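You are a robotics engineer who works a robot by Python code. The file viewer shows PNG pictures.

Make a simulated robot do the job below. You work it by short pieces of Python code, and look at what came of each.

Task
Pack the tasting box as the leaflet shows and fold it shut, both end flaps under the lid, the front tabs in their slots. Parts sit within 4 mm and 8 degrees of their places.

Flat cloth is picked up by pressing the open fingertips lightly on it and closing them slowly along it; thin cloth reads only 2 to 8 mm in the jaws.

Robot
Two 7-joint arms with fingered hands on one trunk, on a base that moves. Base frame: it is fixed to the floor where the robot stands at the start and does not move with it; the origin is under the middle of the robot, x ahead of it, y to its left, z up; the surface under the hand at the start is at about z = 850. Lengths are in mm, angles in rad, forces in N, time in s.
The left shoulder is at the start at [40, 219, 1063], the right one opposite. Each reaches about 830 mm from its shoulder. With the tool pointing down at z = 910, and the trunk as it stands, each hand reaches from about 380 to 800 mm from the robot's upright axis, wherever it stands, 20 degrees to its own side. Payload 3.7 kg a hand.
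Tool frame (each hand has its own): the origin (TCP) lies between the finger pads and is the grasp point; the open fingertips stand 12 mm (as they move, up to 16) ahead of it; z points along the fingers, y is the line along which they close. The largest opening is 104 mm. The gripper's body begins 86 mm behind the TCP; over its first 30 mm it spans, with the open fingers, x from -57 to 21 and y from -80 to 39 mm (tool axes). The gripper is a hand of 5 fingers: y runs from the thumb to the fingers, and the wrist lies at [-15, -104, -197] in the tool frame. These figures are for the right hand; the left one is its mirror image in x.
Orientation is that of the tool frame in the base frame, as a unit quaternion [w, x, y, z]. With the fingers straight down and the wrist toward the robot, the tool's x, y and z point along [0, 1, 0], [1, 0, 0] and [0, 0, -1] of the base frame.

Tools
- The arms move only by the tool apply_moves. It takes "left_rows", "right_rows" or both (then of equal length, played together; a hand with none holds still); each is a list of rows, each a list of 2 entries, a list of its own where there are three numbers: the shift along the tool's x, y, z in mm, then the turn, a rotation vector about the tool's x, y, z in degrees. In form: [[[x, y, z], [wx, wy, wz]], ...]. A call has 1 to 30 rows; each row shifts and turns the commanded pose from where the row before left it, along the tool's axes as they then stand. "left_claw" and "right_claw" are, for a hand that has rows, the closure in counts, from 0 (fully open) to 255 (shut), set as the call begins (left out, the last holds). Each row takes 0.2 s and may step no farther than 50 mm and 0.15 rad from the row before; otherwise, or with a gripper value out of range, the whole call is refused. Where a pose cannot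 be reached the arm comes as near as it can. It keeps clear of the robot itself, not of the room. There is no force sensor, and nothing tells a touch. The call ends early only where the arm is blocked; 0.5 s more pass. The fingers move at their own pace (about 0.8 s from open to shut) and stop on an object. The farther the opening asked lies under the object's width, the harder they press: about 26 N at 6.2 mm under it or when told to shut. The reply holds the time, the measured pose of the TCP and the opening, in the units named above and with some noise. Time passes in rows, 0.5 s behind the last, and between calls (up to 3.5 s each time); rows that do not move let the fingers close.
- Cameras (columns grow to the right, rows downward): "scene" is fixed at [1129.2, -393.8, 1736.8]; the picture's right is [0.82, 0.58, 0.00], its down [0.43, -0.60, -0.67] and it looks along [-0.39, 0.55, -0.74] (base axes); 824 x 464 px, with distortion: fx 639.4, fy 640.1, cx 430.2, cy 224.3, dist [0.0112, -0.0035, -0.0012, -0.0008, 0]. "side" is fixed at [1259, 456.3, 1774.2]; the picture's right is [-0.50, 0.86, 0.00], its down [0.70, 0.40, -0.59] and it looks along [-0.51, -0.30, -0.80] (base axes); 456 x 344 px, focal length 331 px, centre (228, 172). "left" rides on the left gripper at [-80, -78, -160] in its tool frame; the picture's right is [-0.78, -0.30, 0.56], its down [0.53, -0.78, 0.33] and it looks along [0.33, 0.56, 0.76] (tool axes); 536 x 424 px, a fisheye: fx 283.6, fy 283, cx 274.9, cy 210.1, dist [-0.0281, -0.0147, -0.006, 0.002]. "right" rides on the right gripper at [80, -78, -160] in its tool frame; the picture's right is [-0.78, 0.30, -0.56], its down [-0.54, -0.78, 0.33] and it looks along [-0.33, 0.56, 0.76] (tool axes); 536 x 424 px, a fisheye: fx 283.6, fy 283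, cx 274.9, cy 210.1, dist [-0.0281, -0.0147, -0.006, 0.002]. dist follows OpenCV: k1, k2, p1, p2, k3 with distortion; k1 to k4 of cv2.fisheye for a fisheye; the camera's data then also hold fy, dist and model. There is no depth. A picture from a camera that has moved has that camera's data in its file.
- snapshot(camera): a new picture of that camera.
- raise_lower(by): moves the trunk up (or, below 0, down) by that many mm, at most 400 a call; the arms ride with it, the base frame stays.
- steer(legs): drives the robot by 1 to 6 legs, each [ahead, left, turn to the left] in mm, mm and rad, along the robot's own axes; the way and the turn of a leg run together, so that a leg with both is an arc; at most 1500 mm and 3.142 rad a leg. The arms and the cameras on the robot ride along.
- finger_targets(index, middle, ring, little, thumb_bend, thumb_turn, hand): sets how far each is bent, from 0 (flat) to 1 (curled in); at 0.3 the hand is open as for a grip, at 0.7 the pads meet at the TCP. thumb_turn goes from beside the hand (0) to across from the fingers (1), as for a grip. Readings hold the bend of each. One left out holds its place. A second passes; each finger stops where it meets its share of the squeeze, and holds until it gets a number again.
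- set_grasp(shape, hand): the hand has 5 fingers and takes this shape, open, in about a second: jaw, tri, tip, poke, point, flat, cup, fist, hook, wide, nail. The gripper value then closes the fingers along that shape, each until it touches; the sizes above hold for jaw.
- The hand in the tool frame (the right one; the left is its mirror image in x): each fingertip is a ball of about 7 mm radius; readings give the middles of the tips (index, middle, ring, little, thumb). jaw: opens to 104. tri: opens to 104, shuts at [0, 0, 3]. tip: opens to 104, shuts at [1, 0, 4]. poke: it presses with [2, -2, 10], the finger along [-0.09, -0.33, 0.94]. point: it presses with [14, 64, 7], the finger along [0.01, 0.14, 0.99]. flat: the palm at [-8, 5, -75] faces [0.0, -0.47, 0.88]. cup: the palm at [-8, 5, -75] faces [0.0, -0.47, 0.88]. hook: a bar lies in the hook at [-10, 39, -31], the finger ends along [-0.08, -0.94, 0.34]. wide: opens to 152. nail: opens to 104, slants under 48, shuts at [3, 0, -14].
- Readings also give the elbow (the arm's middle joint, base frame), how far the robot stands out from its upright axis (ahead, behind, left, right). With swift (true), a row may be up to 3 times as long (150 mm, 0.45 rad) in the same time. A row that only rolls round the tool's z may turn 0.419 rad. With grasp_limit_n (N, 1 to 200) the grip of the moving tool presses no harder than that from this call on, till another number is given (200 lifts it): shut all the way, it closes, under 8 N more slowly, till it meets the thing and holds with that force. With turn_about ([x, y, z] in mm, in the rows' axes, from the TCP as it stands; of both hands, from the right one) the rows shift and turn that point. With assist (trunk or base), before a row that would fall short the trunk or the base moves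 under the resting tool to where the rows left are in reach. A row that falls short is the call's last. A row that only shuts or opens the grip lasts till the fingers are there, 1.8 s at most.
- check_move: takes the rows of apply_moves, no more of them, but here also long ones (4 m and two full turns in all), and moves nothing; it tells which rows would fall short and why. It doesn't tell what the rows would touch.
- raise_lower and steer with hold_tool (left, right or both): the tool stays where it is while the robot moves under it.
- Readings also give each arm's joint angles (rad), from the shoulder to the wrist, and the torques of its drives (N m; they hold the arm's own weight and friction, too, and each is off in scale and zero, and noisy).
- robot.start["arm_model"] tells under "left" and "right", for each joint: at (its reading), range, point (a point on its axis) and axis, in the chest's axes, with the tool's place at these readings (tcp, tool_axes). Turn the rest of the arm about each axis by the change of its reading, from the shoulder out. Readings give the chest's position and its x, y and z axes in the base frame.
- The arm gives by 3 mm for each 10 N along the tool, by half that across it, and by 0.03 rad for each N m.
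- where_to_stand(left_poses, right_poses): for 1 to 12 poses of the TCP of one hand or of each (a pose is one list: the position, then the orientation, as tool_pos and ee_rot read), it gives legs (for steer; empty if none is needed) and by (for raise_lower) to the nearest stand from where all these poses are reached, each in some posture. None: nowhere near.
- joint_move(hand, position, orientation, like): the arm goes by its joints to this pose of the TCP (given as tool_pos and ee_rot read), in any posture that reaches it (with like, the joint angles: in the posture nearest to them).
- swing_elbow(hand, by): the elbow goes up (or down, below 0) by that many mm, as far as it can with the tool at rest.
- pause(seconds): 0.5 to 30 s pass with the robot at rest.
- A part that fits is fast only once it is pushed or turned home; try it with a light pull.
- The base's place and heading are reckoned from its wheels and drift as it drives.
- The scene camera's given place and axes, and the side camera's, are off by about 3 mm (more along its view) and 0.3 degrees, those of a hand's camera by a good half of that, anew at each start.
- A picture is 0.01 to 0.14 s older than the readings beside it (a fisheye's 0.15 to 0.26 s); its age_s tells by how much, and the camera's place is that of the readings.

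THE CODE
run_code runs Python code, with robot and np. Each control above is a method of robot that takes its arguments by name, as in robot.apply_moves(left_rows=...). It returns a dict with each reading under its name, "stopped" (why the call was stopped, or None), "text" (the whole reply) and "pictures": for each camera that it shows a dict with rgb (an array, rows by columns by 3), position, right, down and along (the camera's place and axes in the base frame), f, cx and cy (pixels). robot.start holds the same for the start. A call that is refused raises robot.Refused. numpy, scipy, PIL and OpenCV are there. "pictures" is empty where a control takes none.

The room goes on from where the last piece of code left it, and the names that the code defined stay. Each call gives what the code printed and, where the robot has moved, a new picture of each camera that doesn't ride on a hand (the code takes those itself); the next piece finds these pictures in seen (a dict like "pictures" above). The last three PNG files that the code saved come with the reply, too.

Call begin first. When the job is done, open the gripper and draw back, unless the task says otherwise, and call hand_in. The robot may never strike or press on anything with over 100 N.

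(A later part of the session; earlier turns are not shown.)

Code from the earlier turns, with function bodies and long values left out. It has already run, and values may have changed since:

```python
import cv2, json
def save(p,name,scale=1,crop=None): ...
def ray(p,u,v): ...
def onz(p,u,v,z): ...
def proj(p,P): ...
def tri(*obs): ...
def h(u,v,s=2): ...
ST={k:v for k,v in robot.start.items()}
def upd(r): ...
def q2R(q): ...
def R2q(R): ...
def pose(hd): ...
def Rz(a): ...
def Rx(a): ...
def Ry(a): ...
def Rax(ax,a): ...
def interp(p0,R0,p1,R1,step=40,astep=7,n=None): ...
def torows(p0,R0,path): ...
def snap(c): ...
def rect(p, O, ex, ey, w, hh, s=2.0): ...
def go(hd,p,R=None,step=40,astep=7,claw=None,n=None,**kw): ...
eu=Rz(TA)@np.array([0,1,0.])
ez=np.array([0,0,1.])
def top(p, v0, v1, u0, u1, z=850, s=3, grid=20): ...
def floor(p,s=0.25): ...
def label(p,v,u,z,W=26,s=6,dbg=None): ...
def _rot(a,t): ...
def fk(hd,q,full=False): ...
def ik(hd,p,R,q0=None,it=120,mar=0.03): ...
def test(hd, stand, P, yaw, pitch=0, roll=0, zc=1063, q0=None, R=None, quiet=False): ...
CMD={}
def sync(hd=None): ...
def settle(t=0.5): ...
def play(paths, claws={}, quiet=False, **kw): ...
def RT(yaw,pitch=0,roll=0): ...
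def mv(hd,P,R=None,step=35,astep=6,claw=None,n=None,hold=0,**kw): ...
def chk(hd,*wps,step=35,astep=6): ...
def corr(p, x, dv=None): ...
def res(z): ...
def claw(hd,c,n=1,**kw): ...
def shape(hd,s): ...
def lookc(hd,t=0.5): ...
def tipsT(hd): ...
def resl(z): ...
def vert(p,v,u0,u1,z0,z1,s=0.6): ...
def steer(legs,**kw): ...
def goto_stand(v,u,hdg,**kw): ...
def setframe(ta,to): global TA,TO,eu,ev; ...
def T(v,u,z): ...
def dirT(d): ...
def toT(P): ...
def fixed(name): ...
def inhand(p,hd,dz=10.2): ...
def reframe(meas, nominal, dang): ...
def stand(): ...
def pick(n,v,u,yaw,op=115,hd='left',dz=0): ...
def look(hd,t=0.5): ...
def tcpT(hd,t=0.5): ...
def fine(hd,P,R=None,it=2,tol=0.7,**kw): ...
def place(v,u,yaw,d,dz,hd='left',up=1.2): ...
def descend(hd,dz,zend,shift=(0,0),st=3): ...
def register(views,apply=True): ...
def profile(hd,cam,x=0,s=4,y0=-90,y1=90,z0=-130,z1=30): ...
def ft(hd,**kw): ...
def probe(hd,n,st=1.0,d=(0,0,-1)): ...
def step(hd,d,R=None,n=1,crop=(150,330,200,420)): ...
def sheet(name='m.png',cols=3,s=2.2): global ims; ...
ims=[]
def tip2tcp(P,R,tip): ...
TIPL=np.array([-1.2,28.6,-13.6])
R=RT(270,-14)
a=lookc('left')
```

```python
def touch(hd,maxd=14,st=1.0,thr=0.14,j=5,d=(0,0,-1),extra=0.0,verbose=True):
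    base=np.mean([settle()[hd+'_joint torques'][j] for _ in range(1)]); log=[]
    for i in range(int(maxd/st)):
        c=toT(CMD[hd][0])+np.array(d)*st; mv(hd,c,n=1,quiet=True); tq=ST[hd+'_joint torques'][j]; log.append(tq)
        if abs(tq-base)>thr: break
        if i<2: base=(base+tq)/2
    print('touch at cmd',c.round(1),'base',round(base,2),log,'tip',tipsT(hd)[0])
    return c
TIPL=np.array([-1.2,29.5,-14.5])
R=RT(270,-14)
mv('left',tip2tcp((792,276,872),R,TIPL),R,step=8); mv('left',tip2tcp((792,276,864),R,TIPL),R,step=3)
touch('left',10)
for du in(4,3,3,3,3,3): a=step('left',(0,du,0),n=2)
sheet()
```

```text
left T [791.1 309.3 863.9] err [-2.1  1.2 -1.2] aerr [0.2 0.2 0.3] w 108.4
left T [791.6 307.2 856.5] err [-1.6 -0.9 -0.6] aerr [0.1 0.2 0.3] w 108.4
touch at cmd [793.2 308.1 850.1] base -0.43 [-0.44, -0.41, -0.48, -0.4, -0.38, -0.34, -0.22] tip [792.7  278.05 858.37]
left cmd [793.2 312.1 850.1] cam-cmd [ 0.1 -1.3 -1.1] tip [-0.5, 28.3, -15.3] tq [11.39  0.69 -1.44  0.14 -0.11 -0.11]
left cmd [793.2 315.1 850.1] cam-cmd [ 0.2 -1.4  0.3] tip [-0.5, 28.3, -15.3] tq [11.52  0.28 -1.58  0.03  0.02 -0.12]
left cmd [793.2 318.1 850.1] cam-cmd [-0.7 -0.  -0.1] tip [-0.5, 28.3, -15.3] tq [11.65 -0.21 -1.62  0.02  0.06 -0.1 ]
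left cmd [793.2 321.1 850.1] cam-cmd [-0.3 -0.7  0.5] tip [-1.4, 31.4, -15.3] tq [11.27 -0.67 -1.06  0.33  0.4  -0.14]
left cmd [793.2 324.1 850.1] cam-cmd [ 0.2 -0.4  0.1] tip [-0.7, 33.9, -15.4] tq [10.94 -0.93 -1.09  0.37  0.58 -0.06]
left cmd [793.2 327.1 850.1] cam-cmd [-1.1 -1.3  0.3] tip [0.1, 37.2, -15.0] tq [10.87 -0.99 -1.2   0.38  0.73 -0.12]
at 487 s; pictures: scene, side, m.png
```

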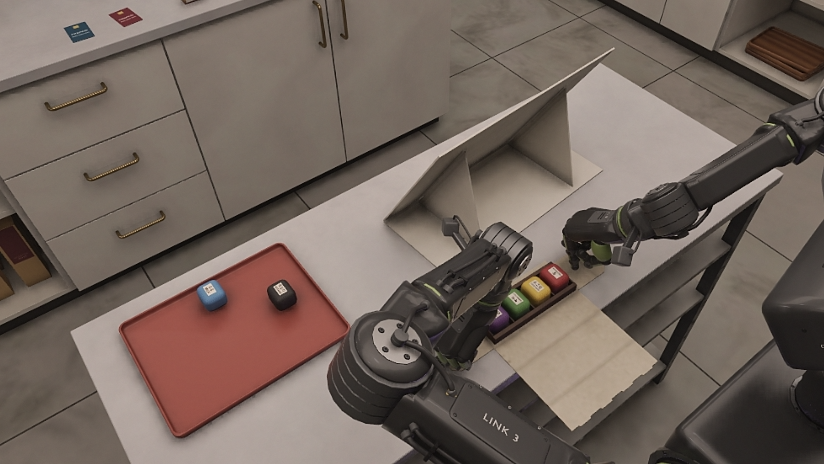

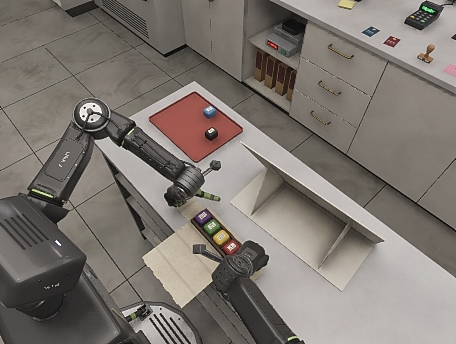

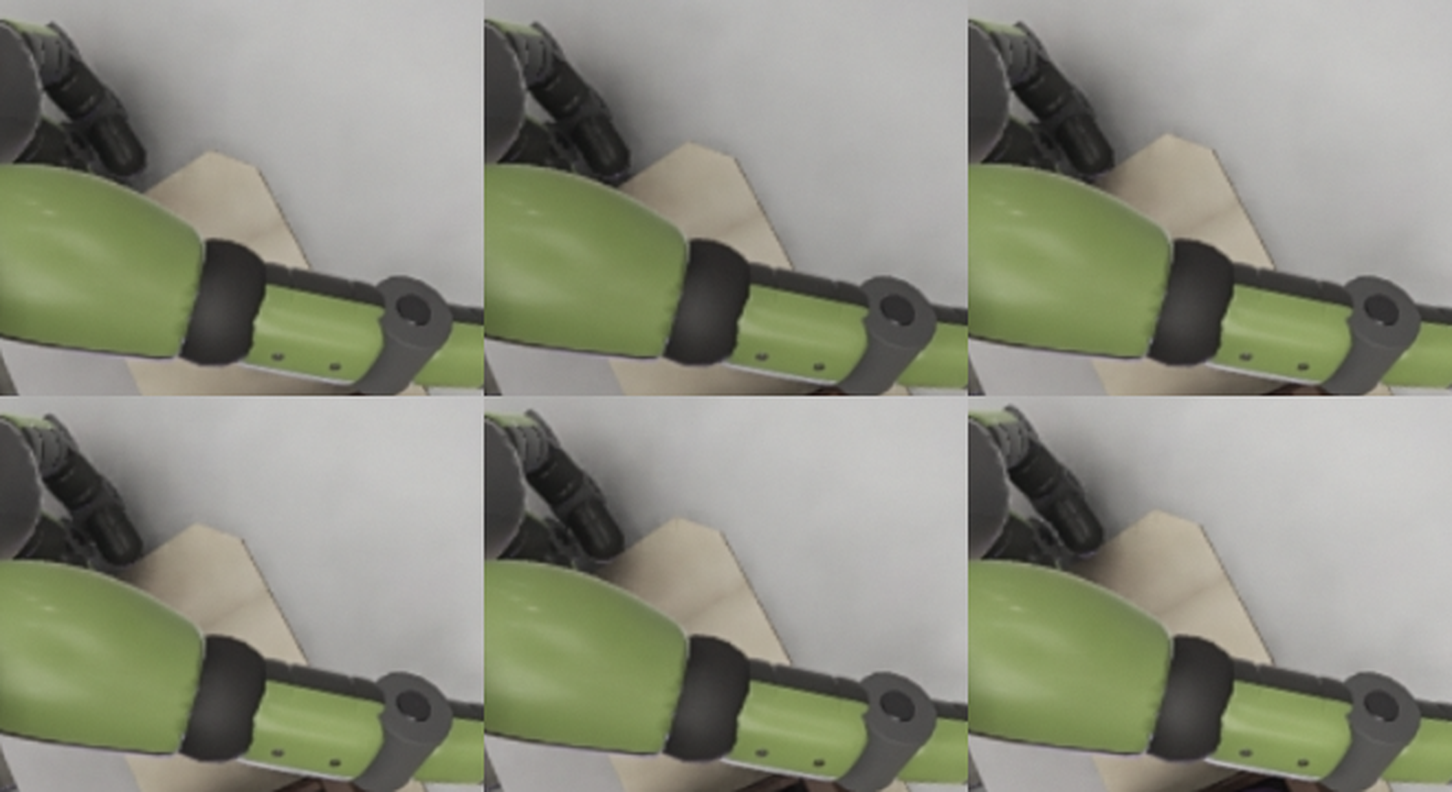

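```python
for d in((0,0,1.5),(0,0,1.5),(0,0,2),(0,0,2),(0,0,3),(0,0,3)): a=step('left',d,n=2)
sheet()
```

```text
left cmd [793.2 327.1 851.6] cam-cmd [-1.2 -0.8  1.3] tip [0.0, 38.6, -14.6] tq [12.7   0.26 -1.3   0.15 -0.04 -0.04]
left cmd [793.2 327.1 853.1] cam-cmd [ 0.8  1.4 -1.1] tip [0.0, 38.6, -14.6] tq [12.39 -0.19 -1.53  0.02 -0.1  -0.06]
left cmd [793.2 327.1 855.1] cam-cmd [ 0.3  2.5 -0.1] tip [0.0, 38.6, -14.6] tq [12.57  0.69 -1.94 -0.08 -0.33 -0.05]
left cmd [793.2 327.1 857.1] cam-cmd [-0.7  0.3 -1.2] tip [0.4, 37.1, -15.6] tq [12.46  0.7  -2.   -0.12 -0.44 -0.07]
left cmd [793.2 327.1 860.1] cam-cmd [-0.5  0.9  0.5] tip [0.4, 37.1, -15.6] tq [12.28  0.93 -1.95 -0.12 -0.44 -0.04]
left cmd [793.2 327.1 863.1] cam-cmd [-1.1 -0.4 -0.7] tip [0.4, 37.1, -15.6] tq [12.76  1.2  -1.88 -0.13 -0.46 -0.05]
at 494 s; pictures: scene, side, m.png
```

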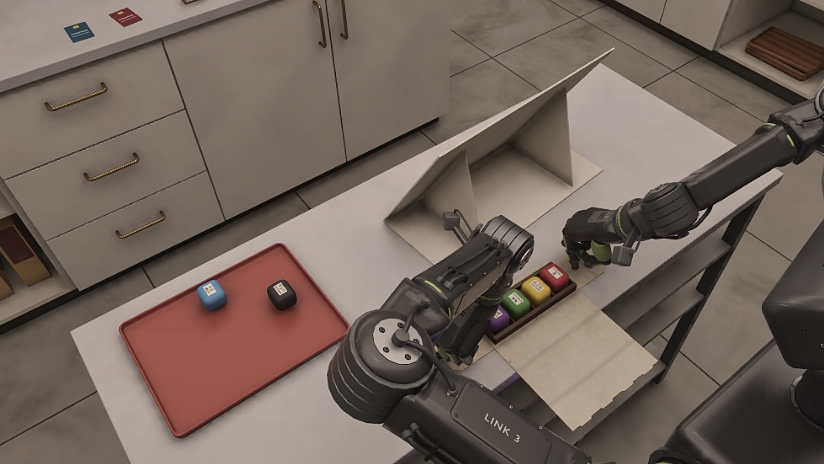

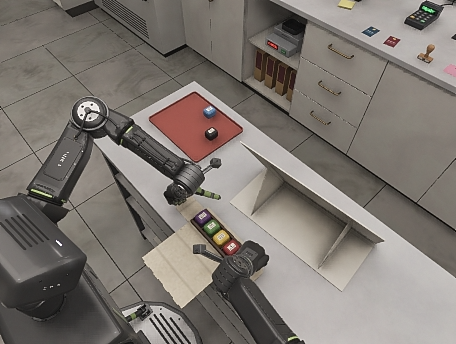

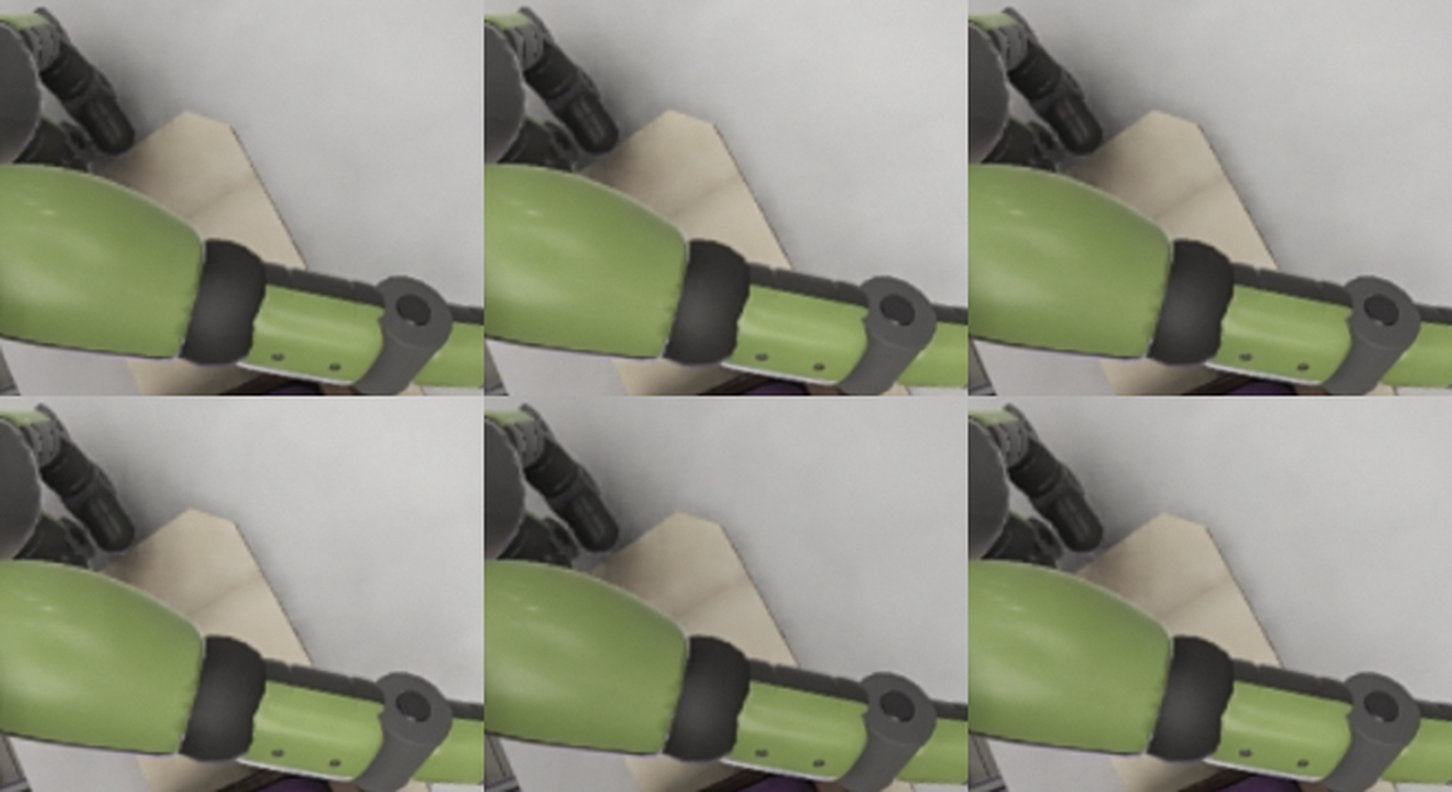

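```python
a=step('left',(0,-6,25),n=3); ims=[]
THB=np.array([0,-31.5,-15.])
st=stand()
for yaw in(110,130,150,170,199):
    R=RT(yaw); test('left',st,tip2tcp((897,322,845),R,THB),yaw)
print()
for yaw in(250,230,210,190,161):
    R=RT(yaw); test('right',st,tip2tcp((897,606,845),R,THB),yaw)
print()
for yaw in(60,75,90):
    R=RT(yaw); test('right',st,tip2tcp((897,606,845),R,[1,29.5,-14]),yaw)
```

```text
left cmd [793.2 321.1 888.1] cam-cmd [-2.1 -0.9 -0.9] tip [0.4, 37.1, -15.6] tq [11.77  0.78 -2.17 -0.12 -0.46 -0.04]
left [886.23 351.6  830.  ] 110 0 OK  0.0 0.0 [ 1.24  1.05 -1.34  2.34  1.38 -0.99  0.05] margin 0.18 4
left [876.75 346.13 830.  ] 130 0 OK  0.0 0.0 [ 1.29  1.05 -1.42  2.43  1.08 -1.05  0.57] margin 0.09 4
left [869.72 337.75 830.  ] 150 0 NO  1.6 0.2 [ 1.37  1.01 -1.52  2.48  0.87 -1.22  1.04] margin 0.03 4
left [865.98 327.47 830.  ] 170 0 NO  8.3 1.0 [ 1.45  0.9  -1.61  2.48  0.79 -1.46  1.45] margin 0.03 4
left [867.22 311.74 830.  ] 199 0 NO  2.8 0.3 [ 1.6   0.72 -1.77  2.48  0.89 -1.77  2.07] margin 0.03 4

right [886.23 576.4  830.  ] 250 0 OK  1.0 0.2 [ 2.25  0.83 -2.54  2.35 -1.65  0.33 -2.97] margin 0.03 3
right [876.75 581.87 830.  ] 230 0 OK  0.0 0.0 [ 1.36  1.1  -1.5   2.43 -2.05  1.   -2.58] margin 0.08 4
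right [869.72 590.25 830.  ] 210 0 NO  3.2 0.4 [ 1.3   1.04 -1.45  2.48 -2.26  1.23 -2.15] margin 0.03 4
right [865.98 600.53 830.  ] 190 0 NO  10.5 1.2 [ 1.28  0.93 -1.43  2.48 -2.36  1.51 -1.79] margin 0.03 4
right [867.22 616.26 830.  ] 161 0 NO  5.8 0.7 [ 1.52  0.77 -1.69  2.48 -2.28  1.8  -1.13] margin 0.03 4

right [883.12 579.95 831.  ] 60 0 OK  0.0 0.0 [ 1.86  0.28 -2.02  1.88 -1.12  1.74  0.42] margin 0.27 6
right [890.33 577.25 831.  ] 75 0 OK  0.0 0.0 [ 1.9   0.24 -2.03  1.98 -1.21  1.72  0.29] margin 0.28 6
right [898.  576.5 831. ] 90 0 OK  0.0 0.0 [ 1.94  0.21 -2.04  2.1  -1.31  1.7   0.17] margin 0.31 6
at 496 s; pictures: scene, side
```

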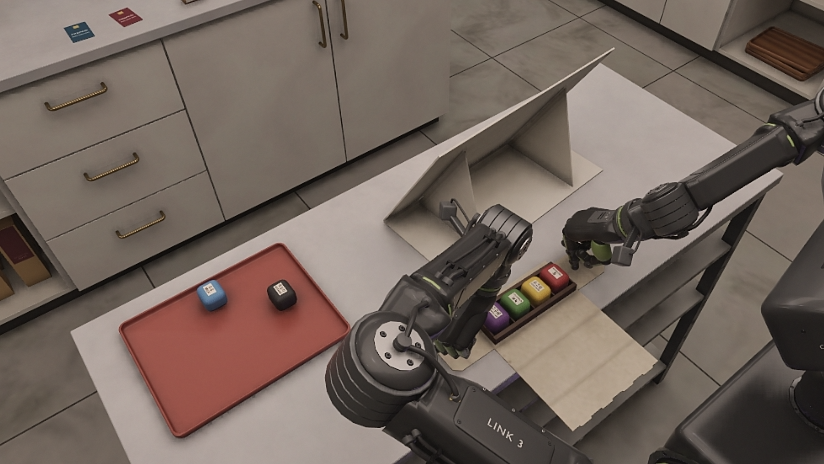

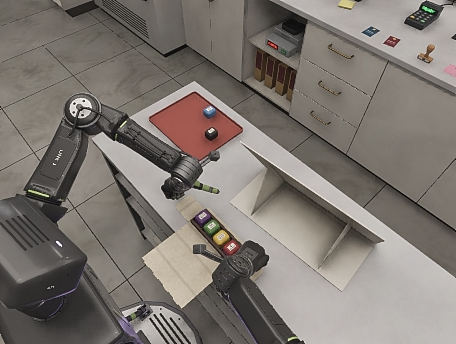

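```python
mv('left',(793,290,920),RT(240),step=20)
shape('left','nail'); claw('left',165); print(ST['left_fingertips'])
chk('left',((793,290,920),RT(170)),((793,295,900),RT(90,7)),((793,305,845),RT(90,7)))
mv('left',(793,290,920),RT(170),step=20); mv('left',(793,295,900),RT(90,7),step=20)
THB=np.array(ST['left_fingertips'][4]); R=RT(90,7)
mv('left',tip2tcp((793,276,875),R,THB),R,step=10); mv('left',tip2tcp((793,276,865),R,THB),R,step=4)
touch('left',10); print(tipsT('left'))
ims=[]
for du in(4,3,3,3,3,3): a=step('left',(0,du,0),n=2,crop=(230,410,220,440)); print(ST['left_fingertips'][4])
sheet()
```

```text
left T [792.8 290.5 920.1] err [-0.2  0.5  0.1] aerr [-0.1  0.2 -0.1] w 115.2
[[-1.9, 21.9, -15.3], [9.0, -4.8, -49.5], [24.5, -7.1, -57.0], [36.6, -7.9, -63.0], [-0.7, -25.1, -15.1]]
every row is in reach
left T [793.5 290.2 919.4] err [ 0.5  0.2 -0.6] aerr [0.  0.2 0. ] w 37.5
left T [794.  295.2 901.4] err [1.  0.2 1.4] aerr [ 0.4  0.2 -0.1] w 37.5
left T [791.9 305.4 864.7] err [0.7 0.5 1.3] aerr [0.2 0.2 0. ] w 37.5
left T [791.  303.4 853.5] err [-0.2 -1.5  0.1] aerr [0.1 0.1 0. ] w 37.5
touch at cmd [791.2 304.9 843.4] base 0.47 [0.48, 0.48, 0.53, 0.41, 0.5, 0.41, 0.49, 0.41, 0.53, 0.49] tip [794.28 330.53 862.73]
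[[794.28 330.53 862.73]
 [782.46 297.84 891.99]
 [766.8  293.96 899.24]
 [756.64 292.29 906.64]
 [792.8  280.22 857.22]]
left cmd [791.2 308.9 843.4] cam-cmd [-0.5  0.7  3.2] tip [-2.5, 24.8, -14.0] tq [ 8.47 -1.03 -0.33  0.57  0.38 -0.13]
[-1.4, -25.7, -14.9]
left cmd [791.2 311.9 843.4] cam-cmd [-0.5  1.1  1.5] tip [-2.5, 24.8, -14.0] tq [ 9.64 -0.32 -0.13  0.4   0.43 -0.1 ]
[-1.4, -25.7, -14.9]
left cmd [791.2 314.9 843.4] cam-cmd [-1.7 -1.1  2.4] tip [-2.5, 24.8, -14.0] tq [ 8.47 -1.6   0.12  0.63  0.78 -0.14]
[-2.3, -26.9, -14.8]
left cmd [791.2 317.9 843.4] cam-cmd [-1.5 -2.4  2. ] tip [-2.5, 24.8, -14.0] tq [ 8.61 -1.97  1.07  0.95  1.3  -0.06]
[-1.3, -27.1, -15.7]
left cmd [791.2 320.9 843.4] cam-cmd [-1.8 -2.5  2.1] tip [-2.5, 24.8, -14.0] tq [ 8.7  -2.99  1.09  0.96  1.   -0.02]
[-1.3, -27.1, -15.7]
left cmd [791.2 323.9 843.4] cam-cmd [-1.  -3.1  1.1] tip [-2.5, 24.8, -14.0] tq [ 7.71 -3.28  1.43  1.09  0.91 -0.02]
[-2.3, -27.4, -14.9]
at 522 s; pictures: scene, side, m.png
```

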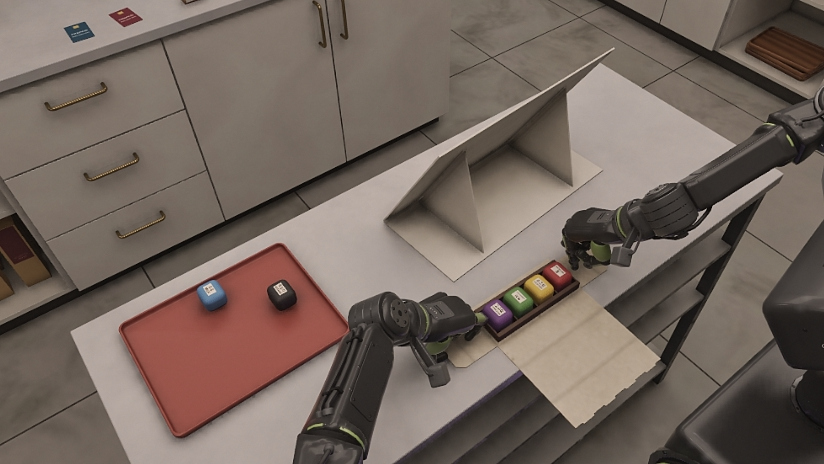

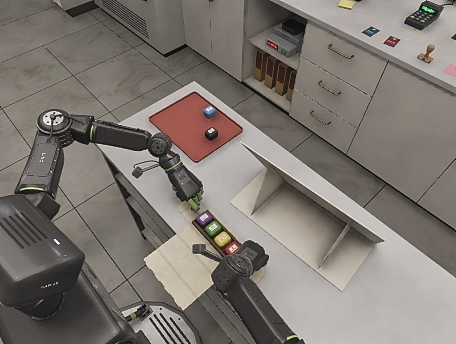

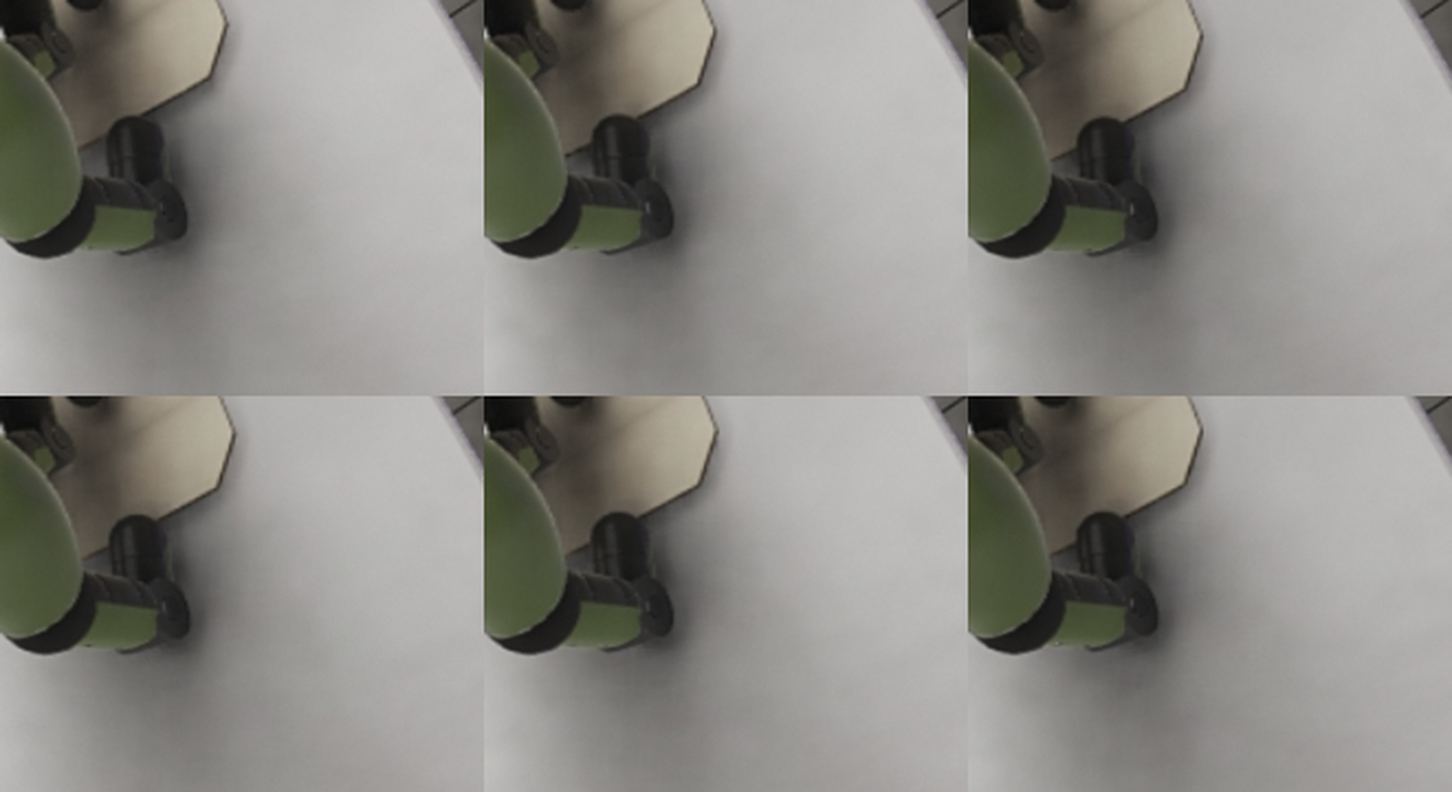

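```python
for d in((0,0,2),(0,0,1.5),(0,0,1.5),(0,0,2),(0,0,3),(0,0,3)): a=step('left',d,n=2,crop=(200,380,220,440))
sheet()
```

```text
left cmd [791.2 323.9 845.4] cam-cmd [-2.1 -2.6  0.6] tip [-2.5, 24.8, -14.0] tq [ 8.83 -2.2   1.2   1.09  0.73  0.05]
left cmd [791.2 323.9 846.9] cam-cmd [-2.1 -1.8 -0.5] tip [-2.5, 24.8, -14.0] tq [10.58 -1.71  0.57  1.26  1.03 -0.01]
left cmd [791.2 323.9 848.4] cam-cmd [-2.4 -0.5 -0.5] tip [-2.5, 24.8, -14.0] tq [11.28 -1.03  0.42  1.03  1.06 -0.04]
left cmd [791.2 323.9 850.4] cam-cmd [-1.  -0.2 -0.1] tip [-2.5, 24.8, -14.0] tq [10.66 -1.46  0.47  1.11  0.92  0.05]
left cmd [791.2 323.9 853.4] cam-cmd [ 1.1 -0.3 -0.8] tip [-2.5, 24.8, -14.0] tq [10.95 -1.57  0.47  1.12  0.93 -0.01]
left cmd [791.2 323.9 856.4] cam-cmd [-0.9 -0.7  0.5] tip [-2.5, 24.8, -14.0] tq [10.92 -1.46  0.15  0.98  1.01 -0.01]
at 529 s; pictures: scene, side, m.png
```

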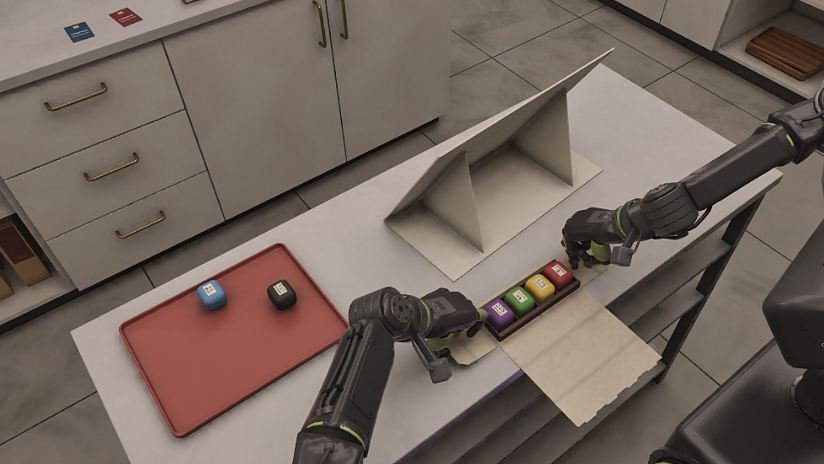

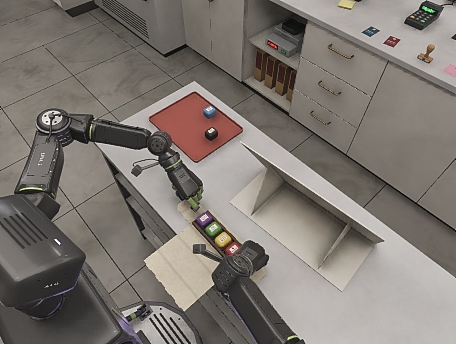

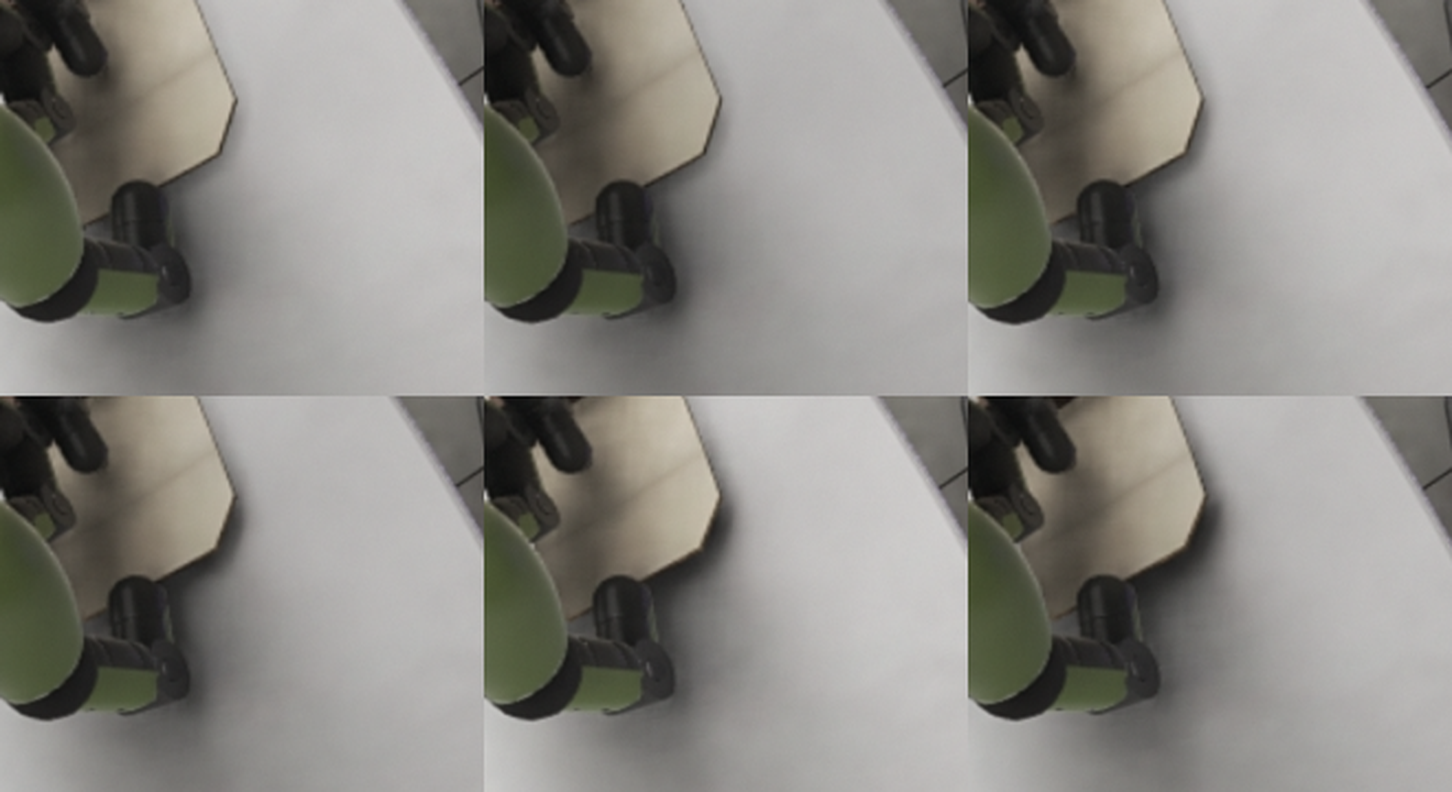

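```python
a=lookc('left'); save(a,'l.png',2); sc=fixed('scene'); save(sc['rgb'][270:400,400:560],'s.png',7)
print(tipsT('left'),tipsT('right'),ST['right_joint torques'])
save(top(a,735,860,260,420,851.5,6,10),'t.png')
```

```text
[[793.6  347.92 873.97]
 [781.78 315.17 903.18]
 [766.13 311.27 910.42]
 [755.97 309.59 917.82]
 [792.92 296.78 868.66]] [[790.85 587.6  857.6 ]
 [794.39 599.95 909.91]
 [794.07 616.09 917.82]
 [792.67 629.26 923.64]
 [797.94 585.69 902.99]] [8.55, -4.96, 8.06, 2.18, -0.2, -0.2, 0.24]
at 530 s; pictures: scene, side, l.png, s.png, t.png
```

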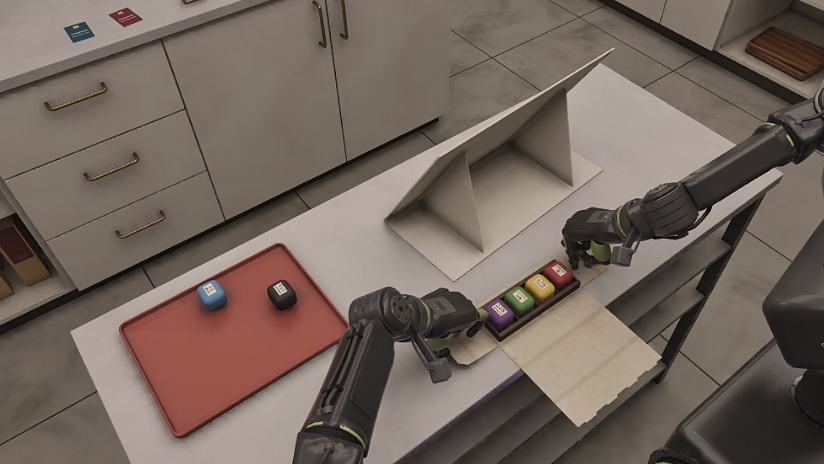

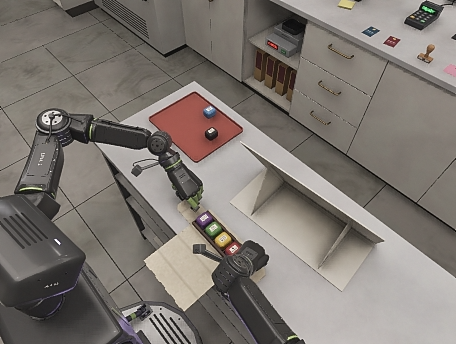

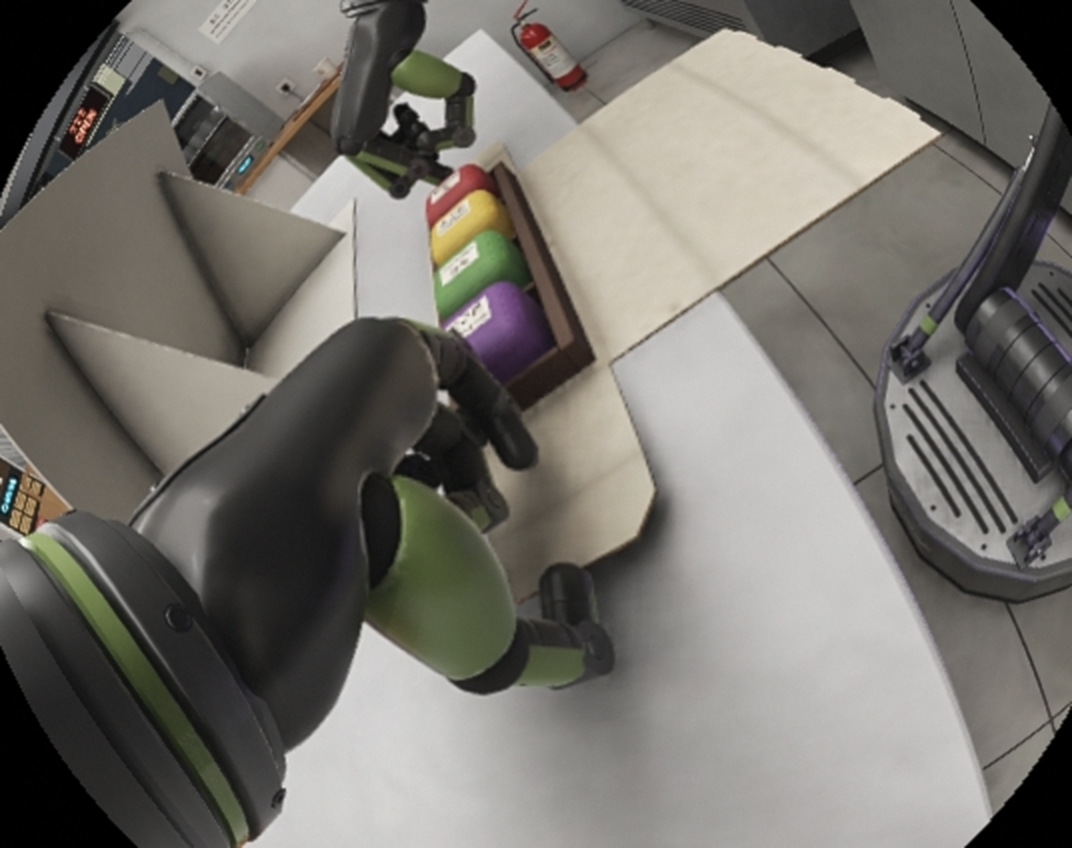

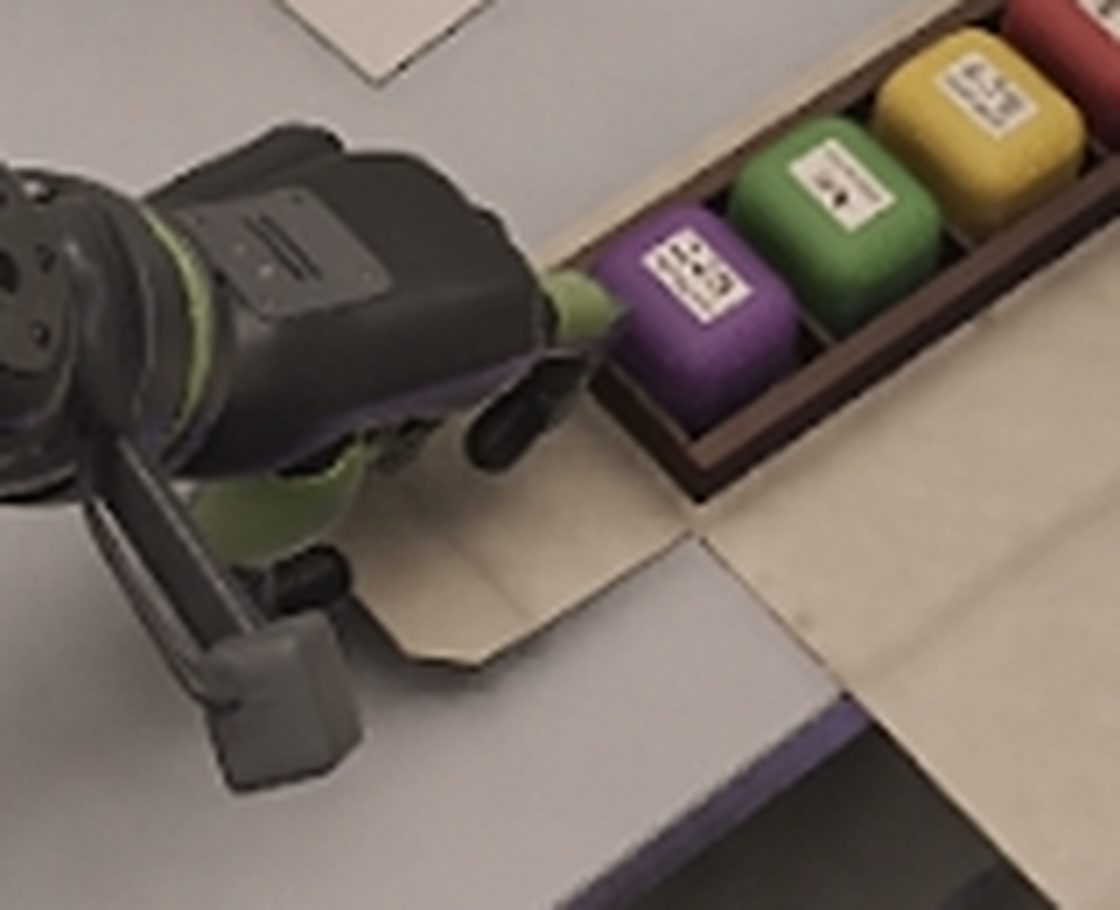

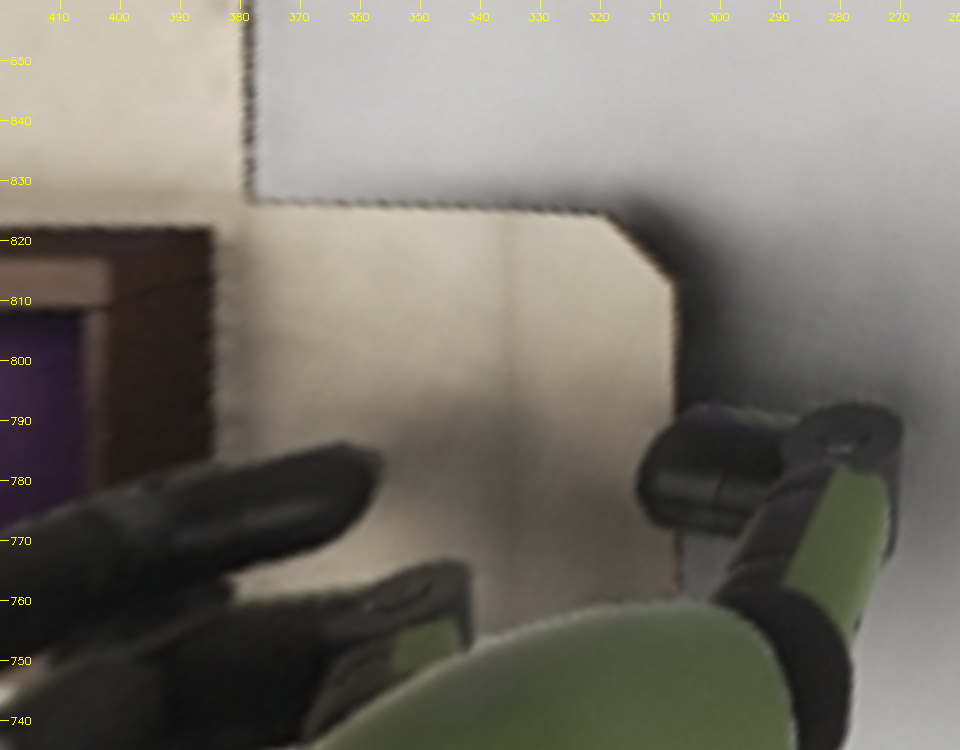

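```python
C0=toT(CMD['left'][0]).copy(); a0=7.5; RAD=78.
def arcL(an,dr=0): return C0+np.array([0,-(RAD-dr)*np.cos(np.radians(an))+RAD*np.cos(np.radians(a0)),(RAD-dr)*np.sin(np.radians(an))-RAD*np.sin(np.radians(a0))])
prev=a0
for an in(13,19,26,34,42,50):
    pa=[(T(*arcL(x,x/50)),CMD['left'][1]) for x in np.linspace(prev,an,5)[1:]]; prev=an
    play({'left':pa},quiet=True); a=step('left',(0,0,0),crop=(170,380,200,440))
sheet(s=2.1)
```

```text
left cmd [791.2 325.5 863.7] cam-cmd [ 0.3 -1.9 -1.6] tip [-2.5, 24.8, -14.0] tq [10.96 -0.97  0.02  0.98  0.88  0.  ]
left cmd [791.2 327.9 871.5] cam-cmd [0.1 1.2 0.4] tip [-2.5, 24.8, -14.0] tq [11.26 -0.92 -0.78  0.74  0.63 -0.06]
left cmd [791.2 331.6 880.2] cam-cmd [-1.   1.8  0.8] tip [-2.5, 24.8, -14.0] tq [11.35 -1.18 -0.64  0.72  0.69 -0.04]
left cmd [791.2 337.2 889.5] cam-cmd [0.5 0.2 0.8] tip [-2.5, 24.8, -14.0] tq [11.04 -0.21 -0.9   0.67  0.57 -0.07]
left cmd [791.2 343.9 897.9] cam-cmd [ 0.1  1.4 -0.6] tip [-2.5, 24.8, -14.0] tq [11.58 -0.26 -1.29  0.59  0.59 -0.07]
left cmd [791.2 351.8 905.2] cam-cmd [0.4 1.6 2.2] tip [-2.5, 24.8, -14.0] tq [11.06 -0.56 -1.03  0.58  0.68 -0.07]
at 542 s; pictures: scene, side, m.png
```

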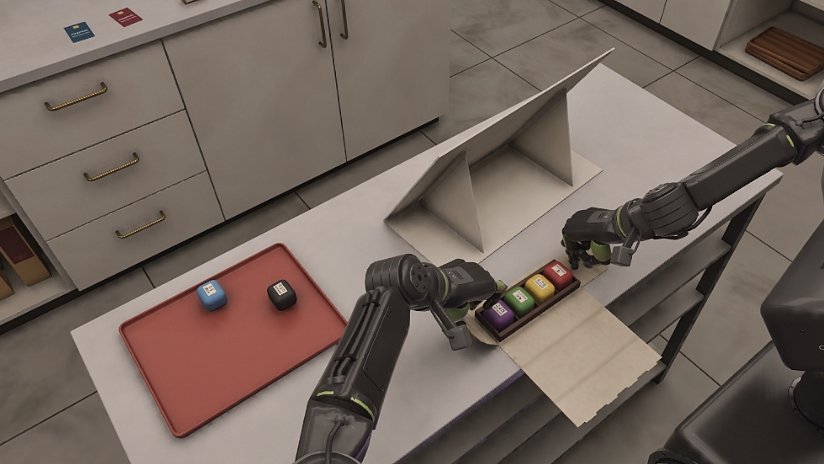

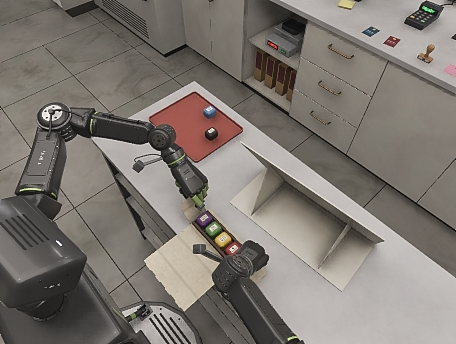

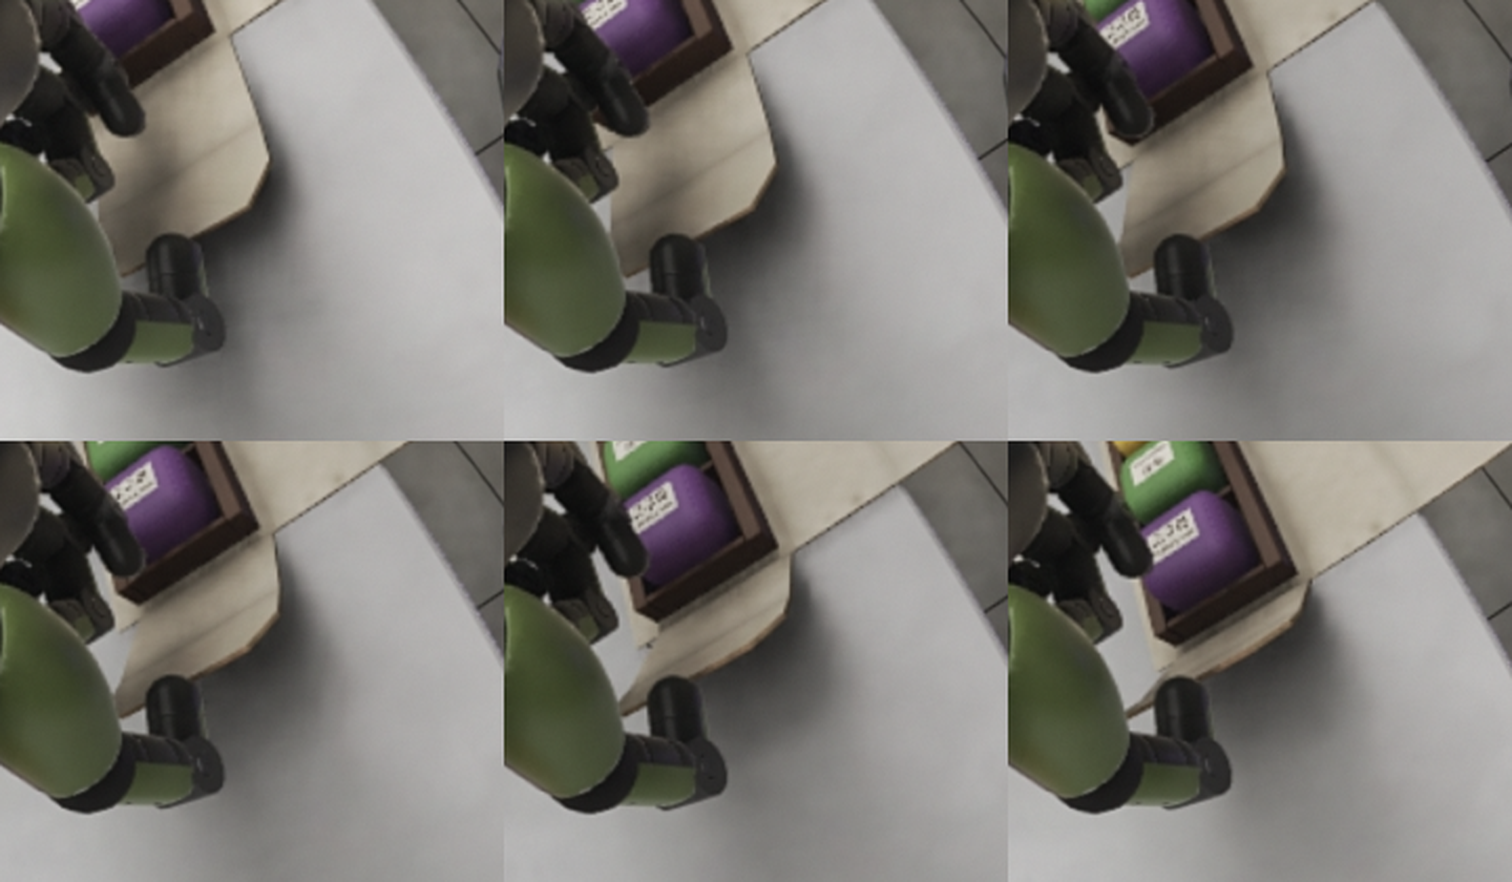

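```python
def side_view(p,v,u0=270,u1=450,z0=840,z1=950,s=5):
    # vertical plane at v, as the robot sees it: +u to the right
    im=rect(p,T(v,u0,z1),eu,-ez,u1-u0,z1-z0,s).copy()
    for u in range(u0,u1,10):
        x=int((u-u0)*s); cv2.line(im,(x,0),(x,8),(255,255,0),1); cv2.putText(im,str(u),(x-12,20),cv2.FONT_HERSHEY_SIMPLEX,0.35,(255,255,0),1)
    for z_ in range(z0,z1,10):
        y=int((z1-z_)*s); cv2.line(im,(0,y),(8,y),(255,255,0),1); cv2.putText(im,str(z_),(10,y+4),cv2.FONT_HERSHEY_SIMPLEX,0.35,(255,255,0),1)
    return im
i1=side_view(fixed('scene'),827)
a=step('left',(0,-5,6),n=4); a=step('left',(0,-25,10),n=3); ims=[]
settle(1); a=lookc('left'); save(a,'l.png',2)
save(np.vstack([np.hstack([i1,side_view(fixed('scene'),827)]),np.hstack([side_view(a,827),side_view(fixed('side'),827)])]),'m.png',0.9)
```

```text
left cmd [791.2 346.8 911.2] cam-cmd [ 1.3  0.8 -1.5] tip [-2.5, 24.8, -14.0] tq [11.08 -0.63 -1.16  0.52  0.55 -0.05]
left cmd [791.2 321.8 921.2] cam-cmd [0.4 0.8 0.1] tip [-2.5, 24.8, -14.0] tq [11.19 -1.1  -1.44  0.55  0.51 -0.07]
at 547 s; pictures: scene, side, l.png, m.png
```

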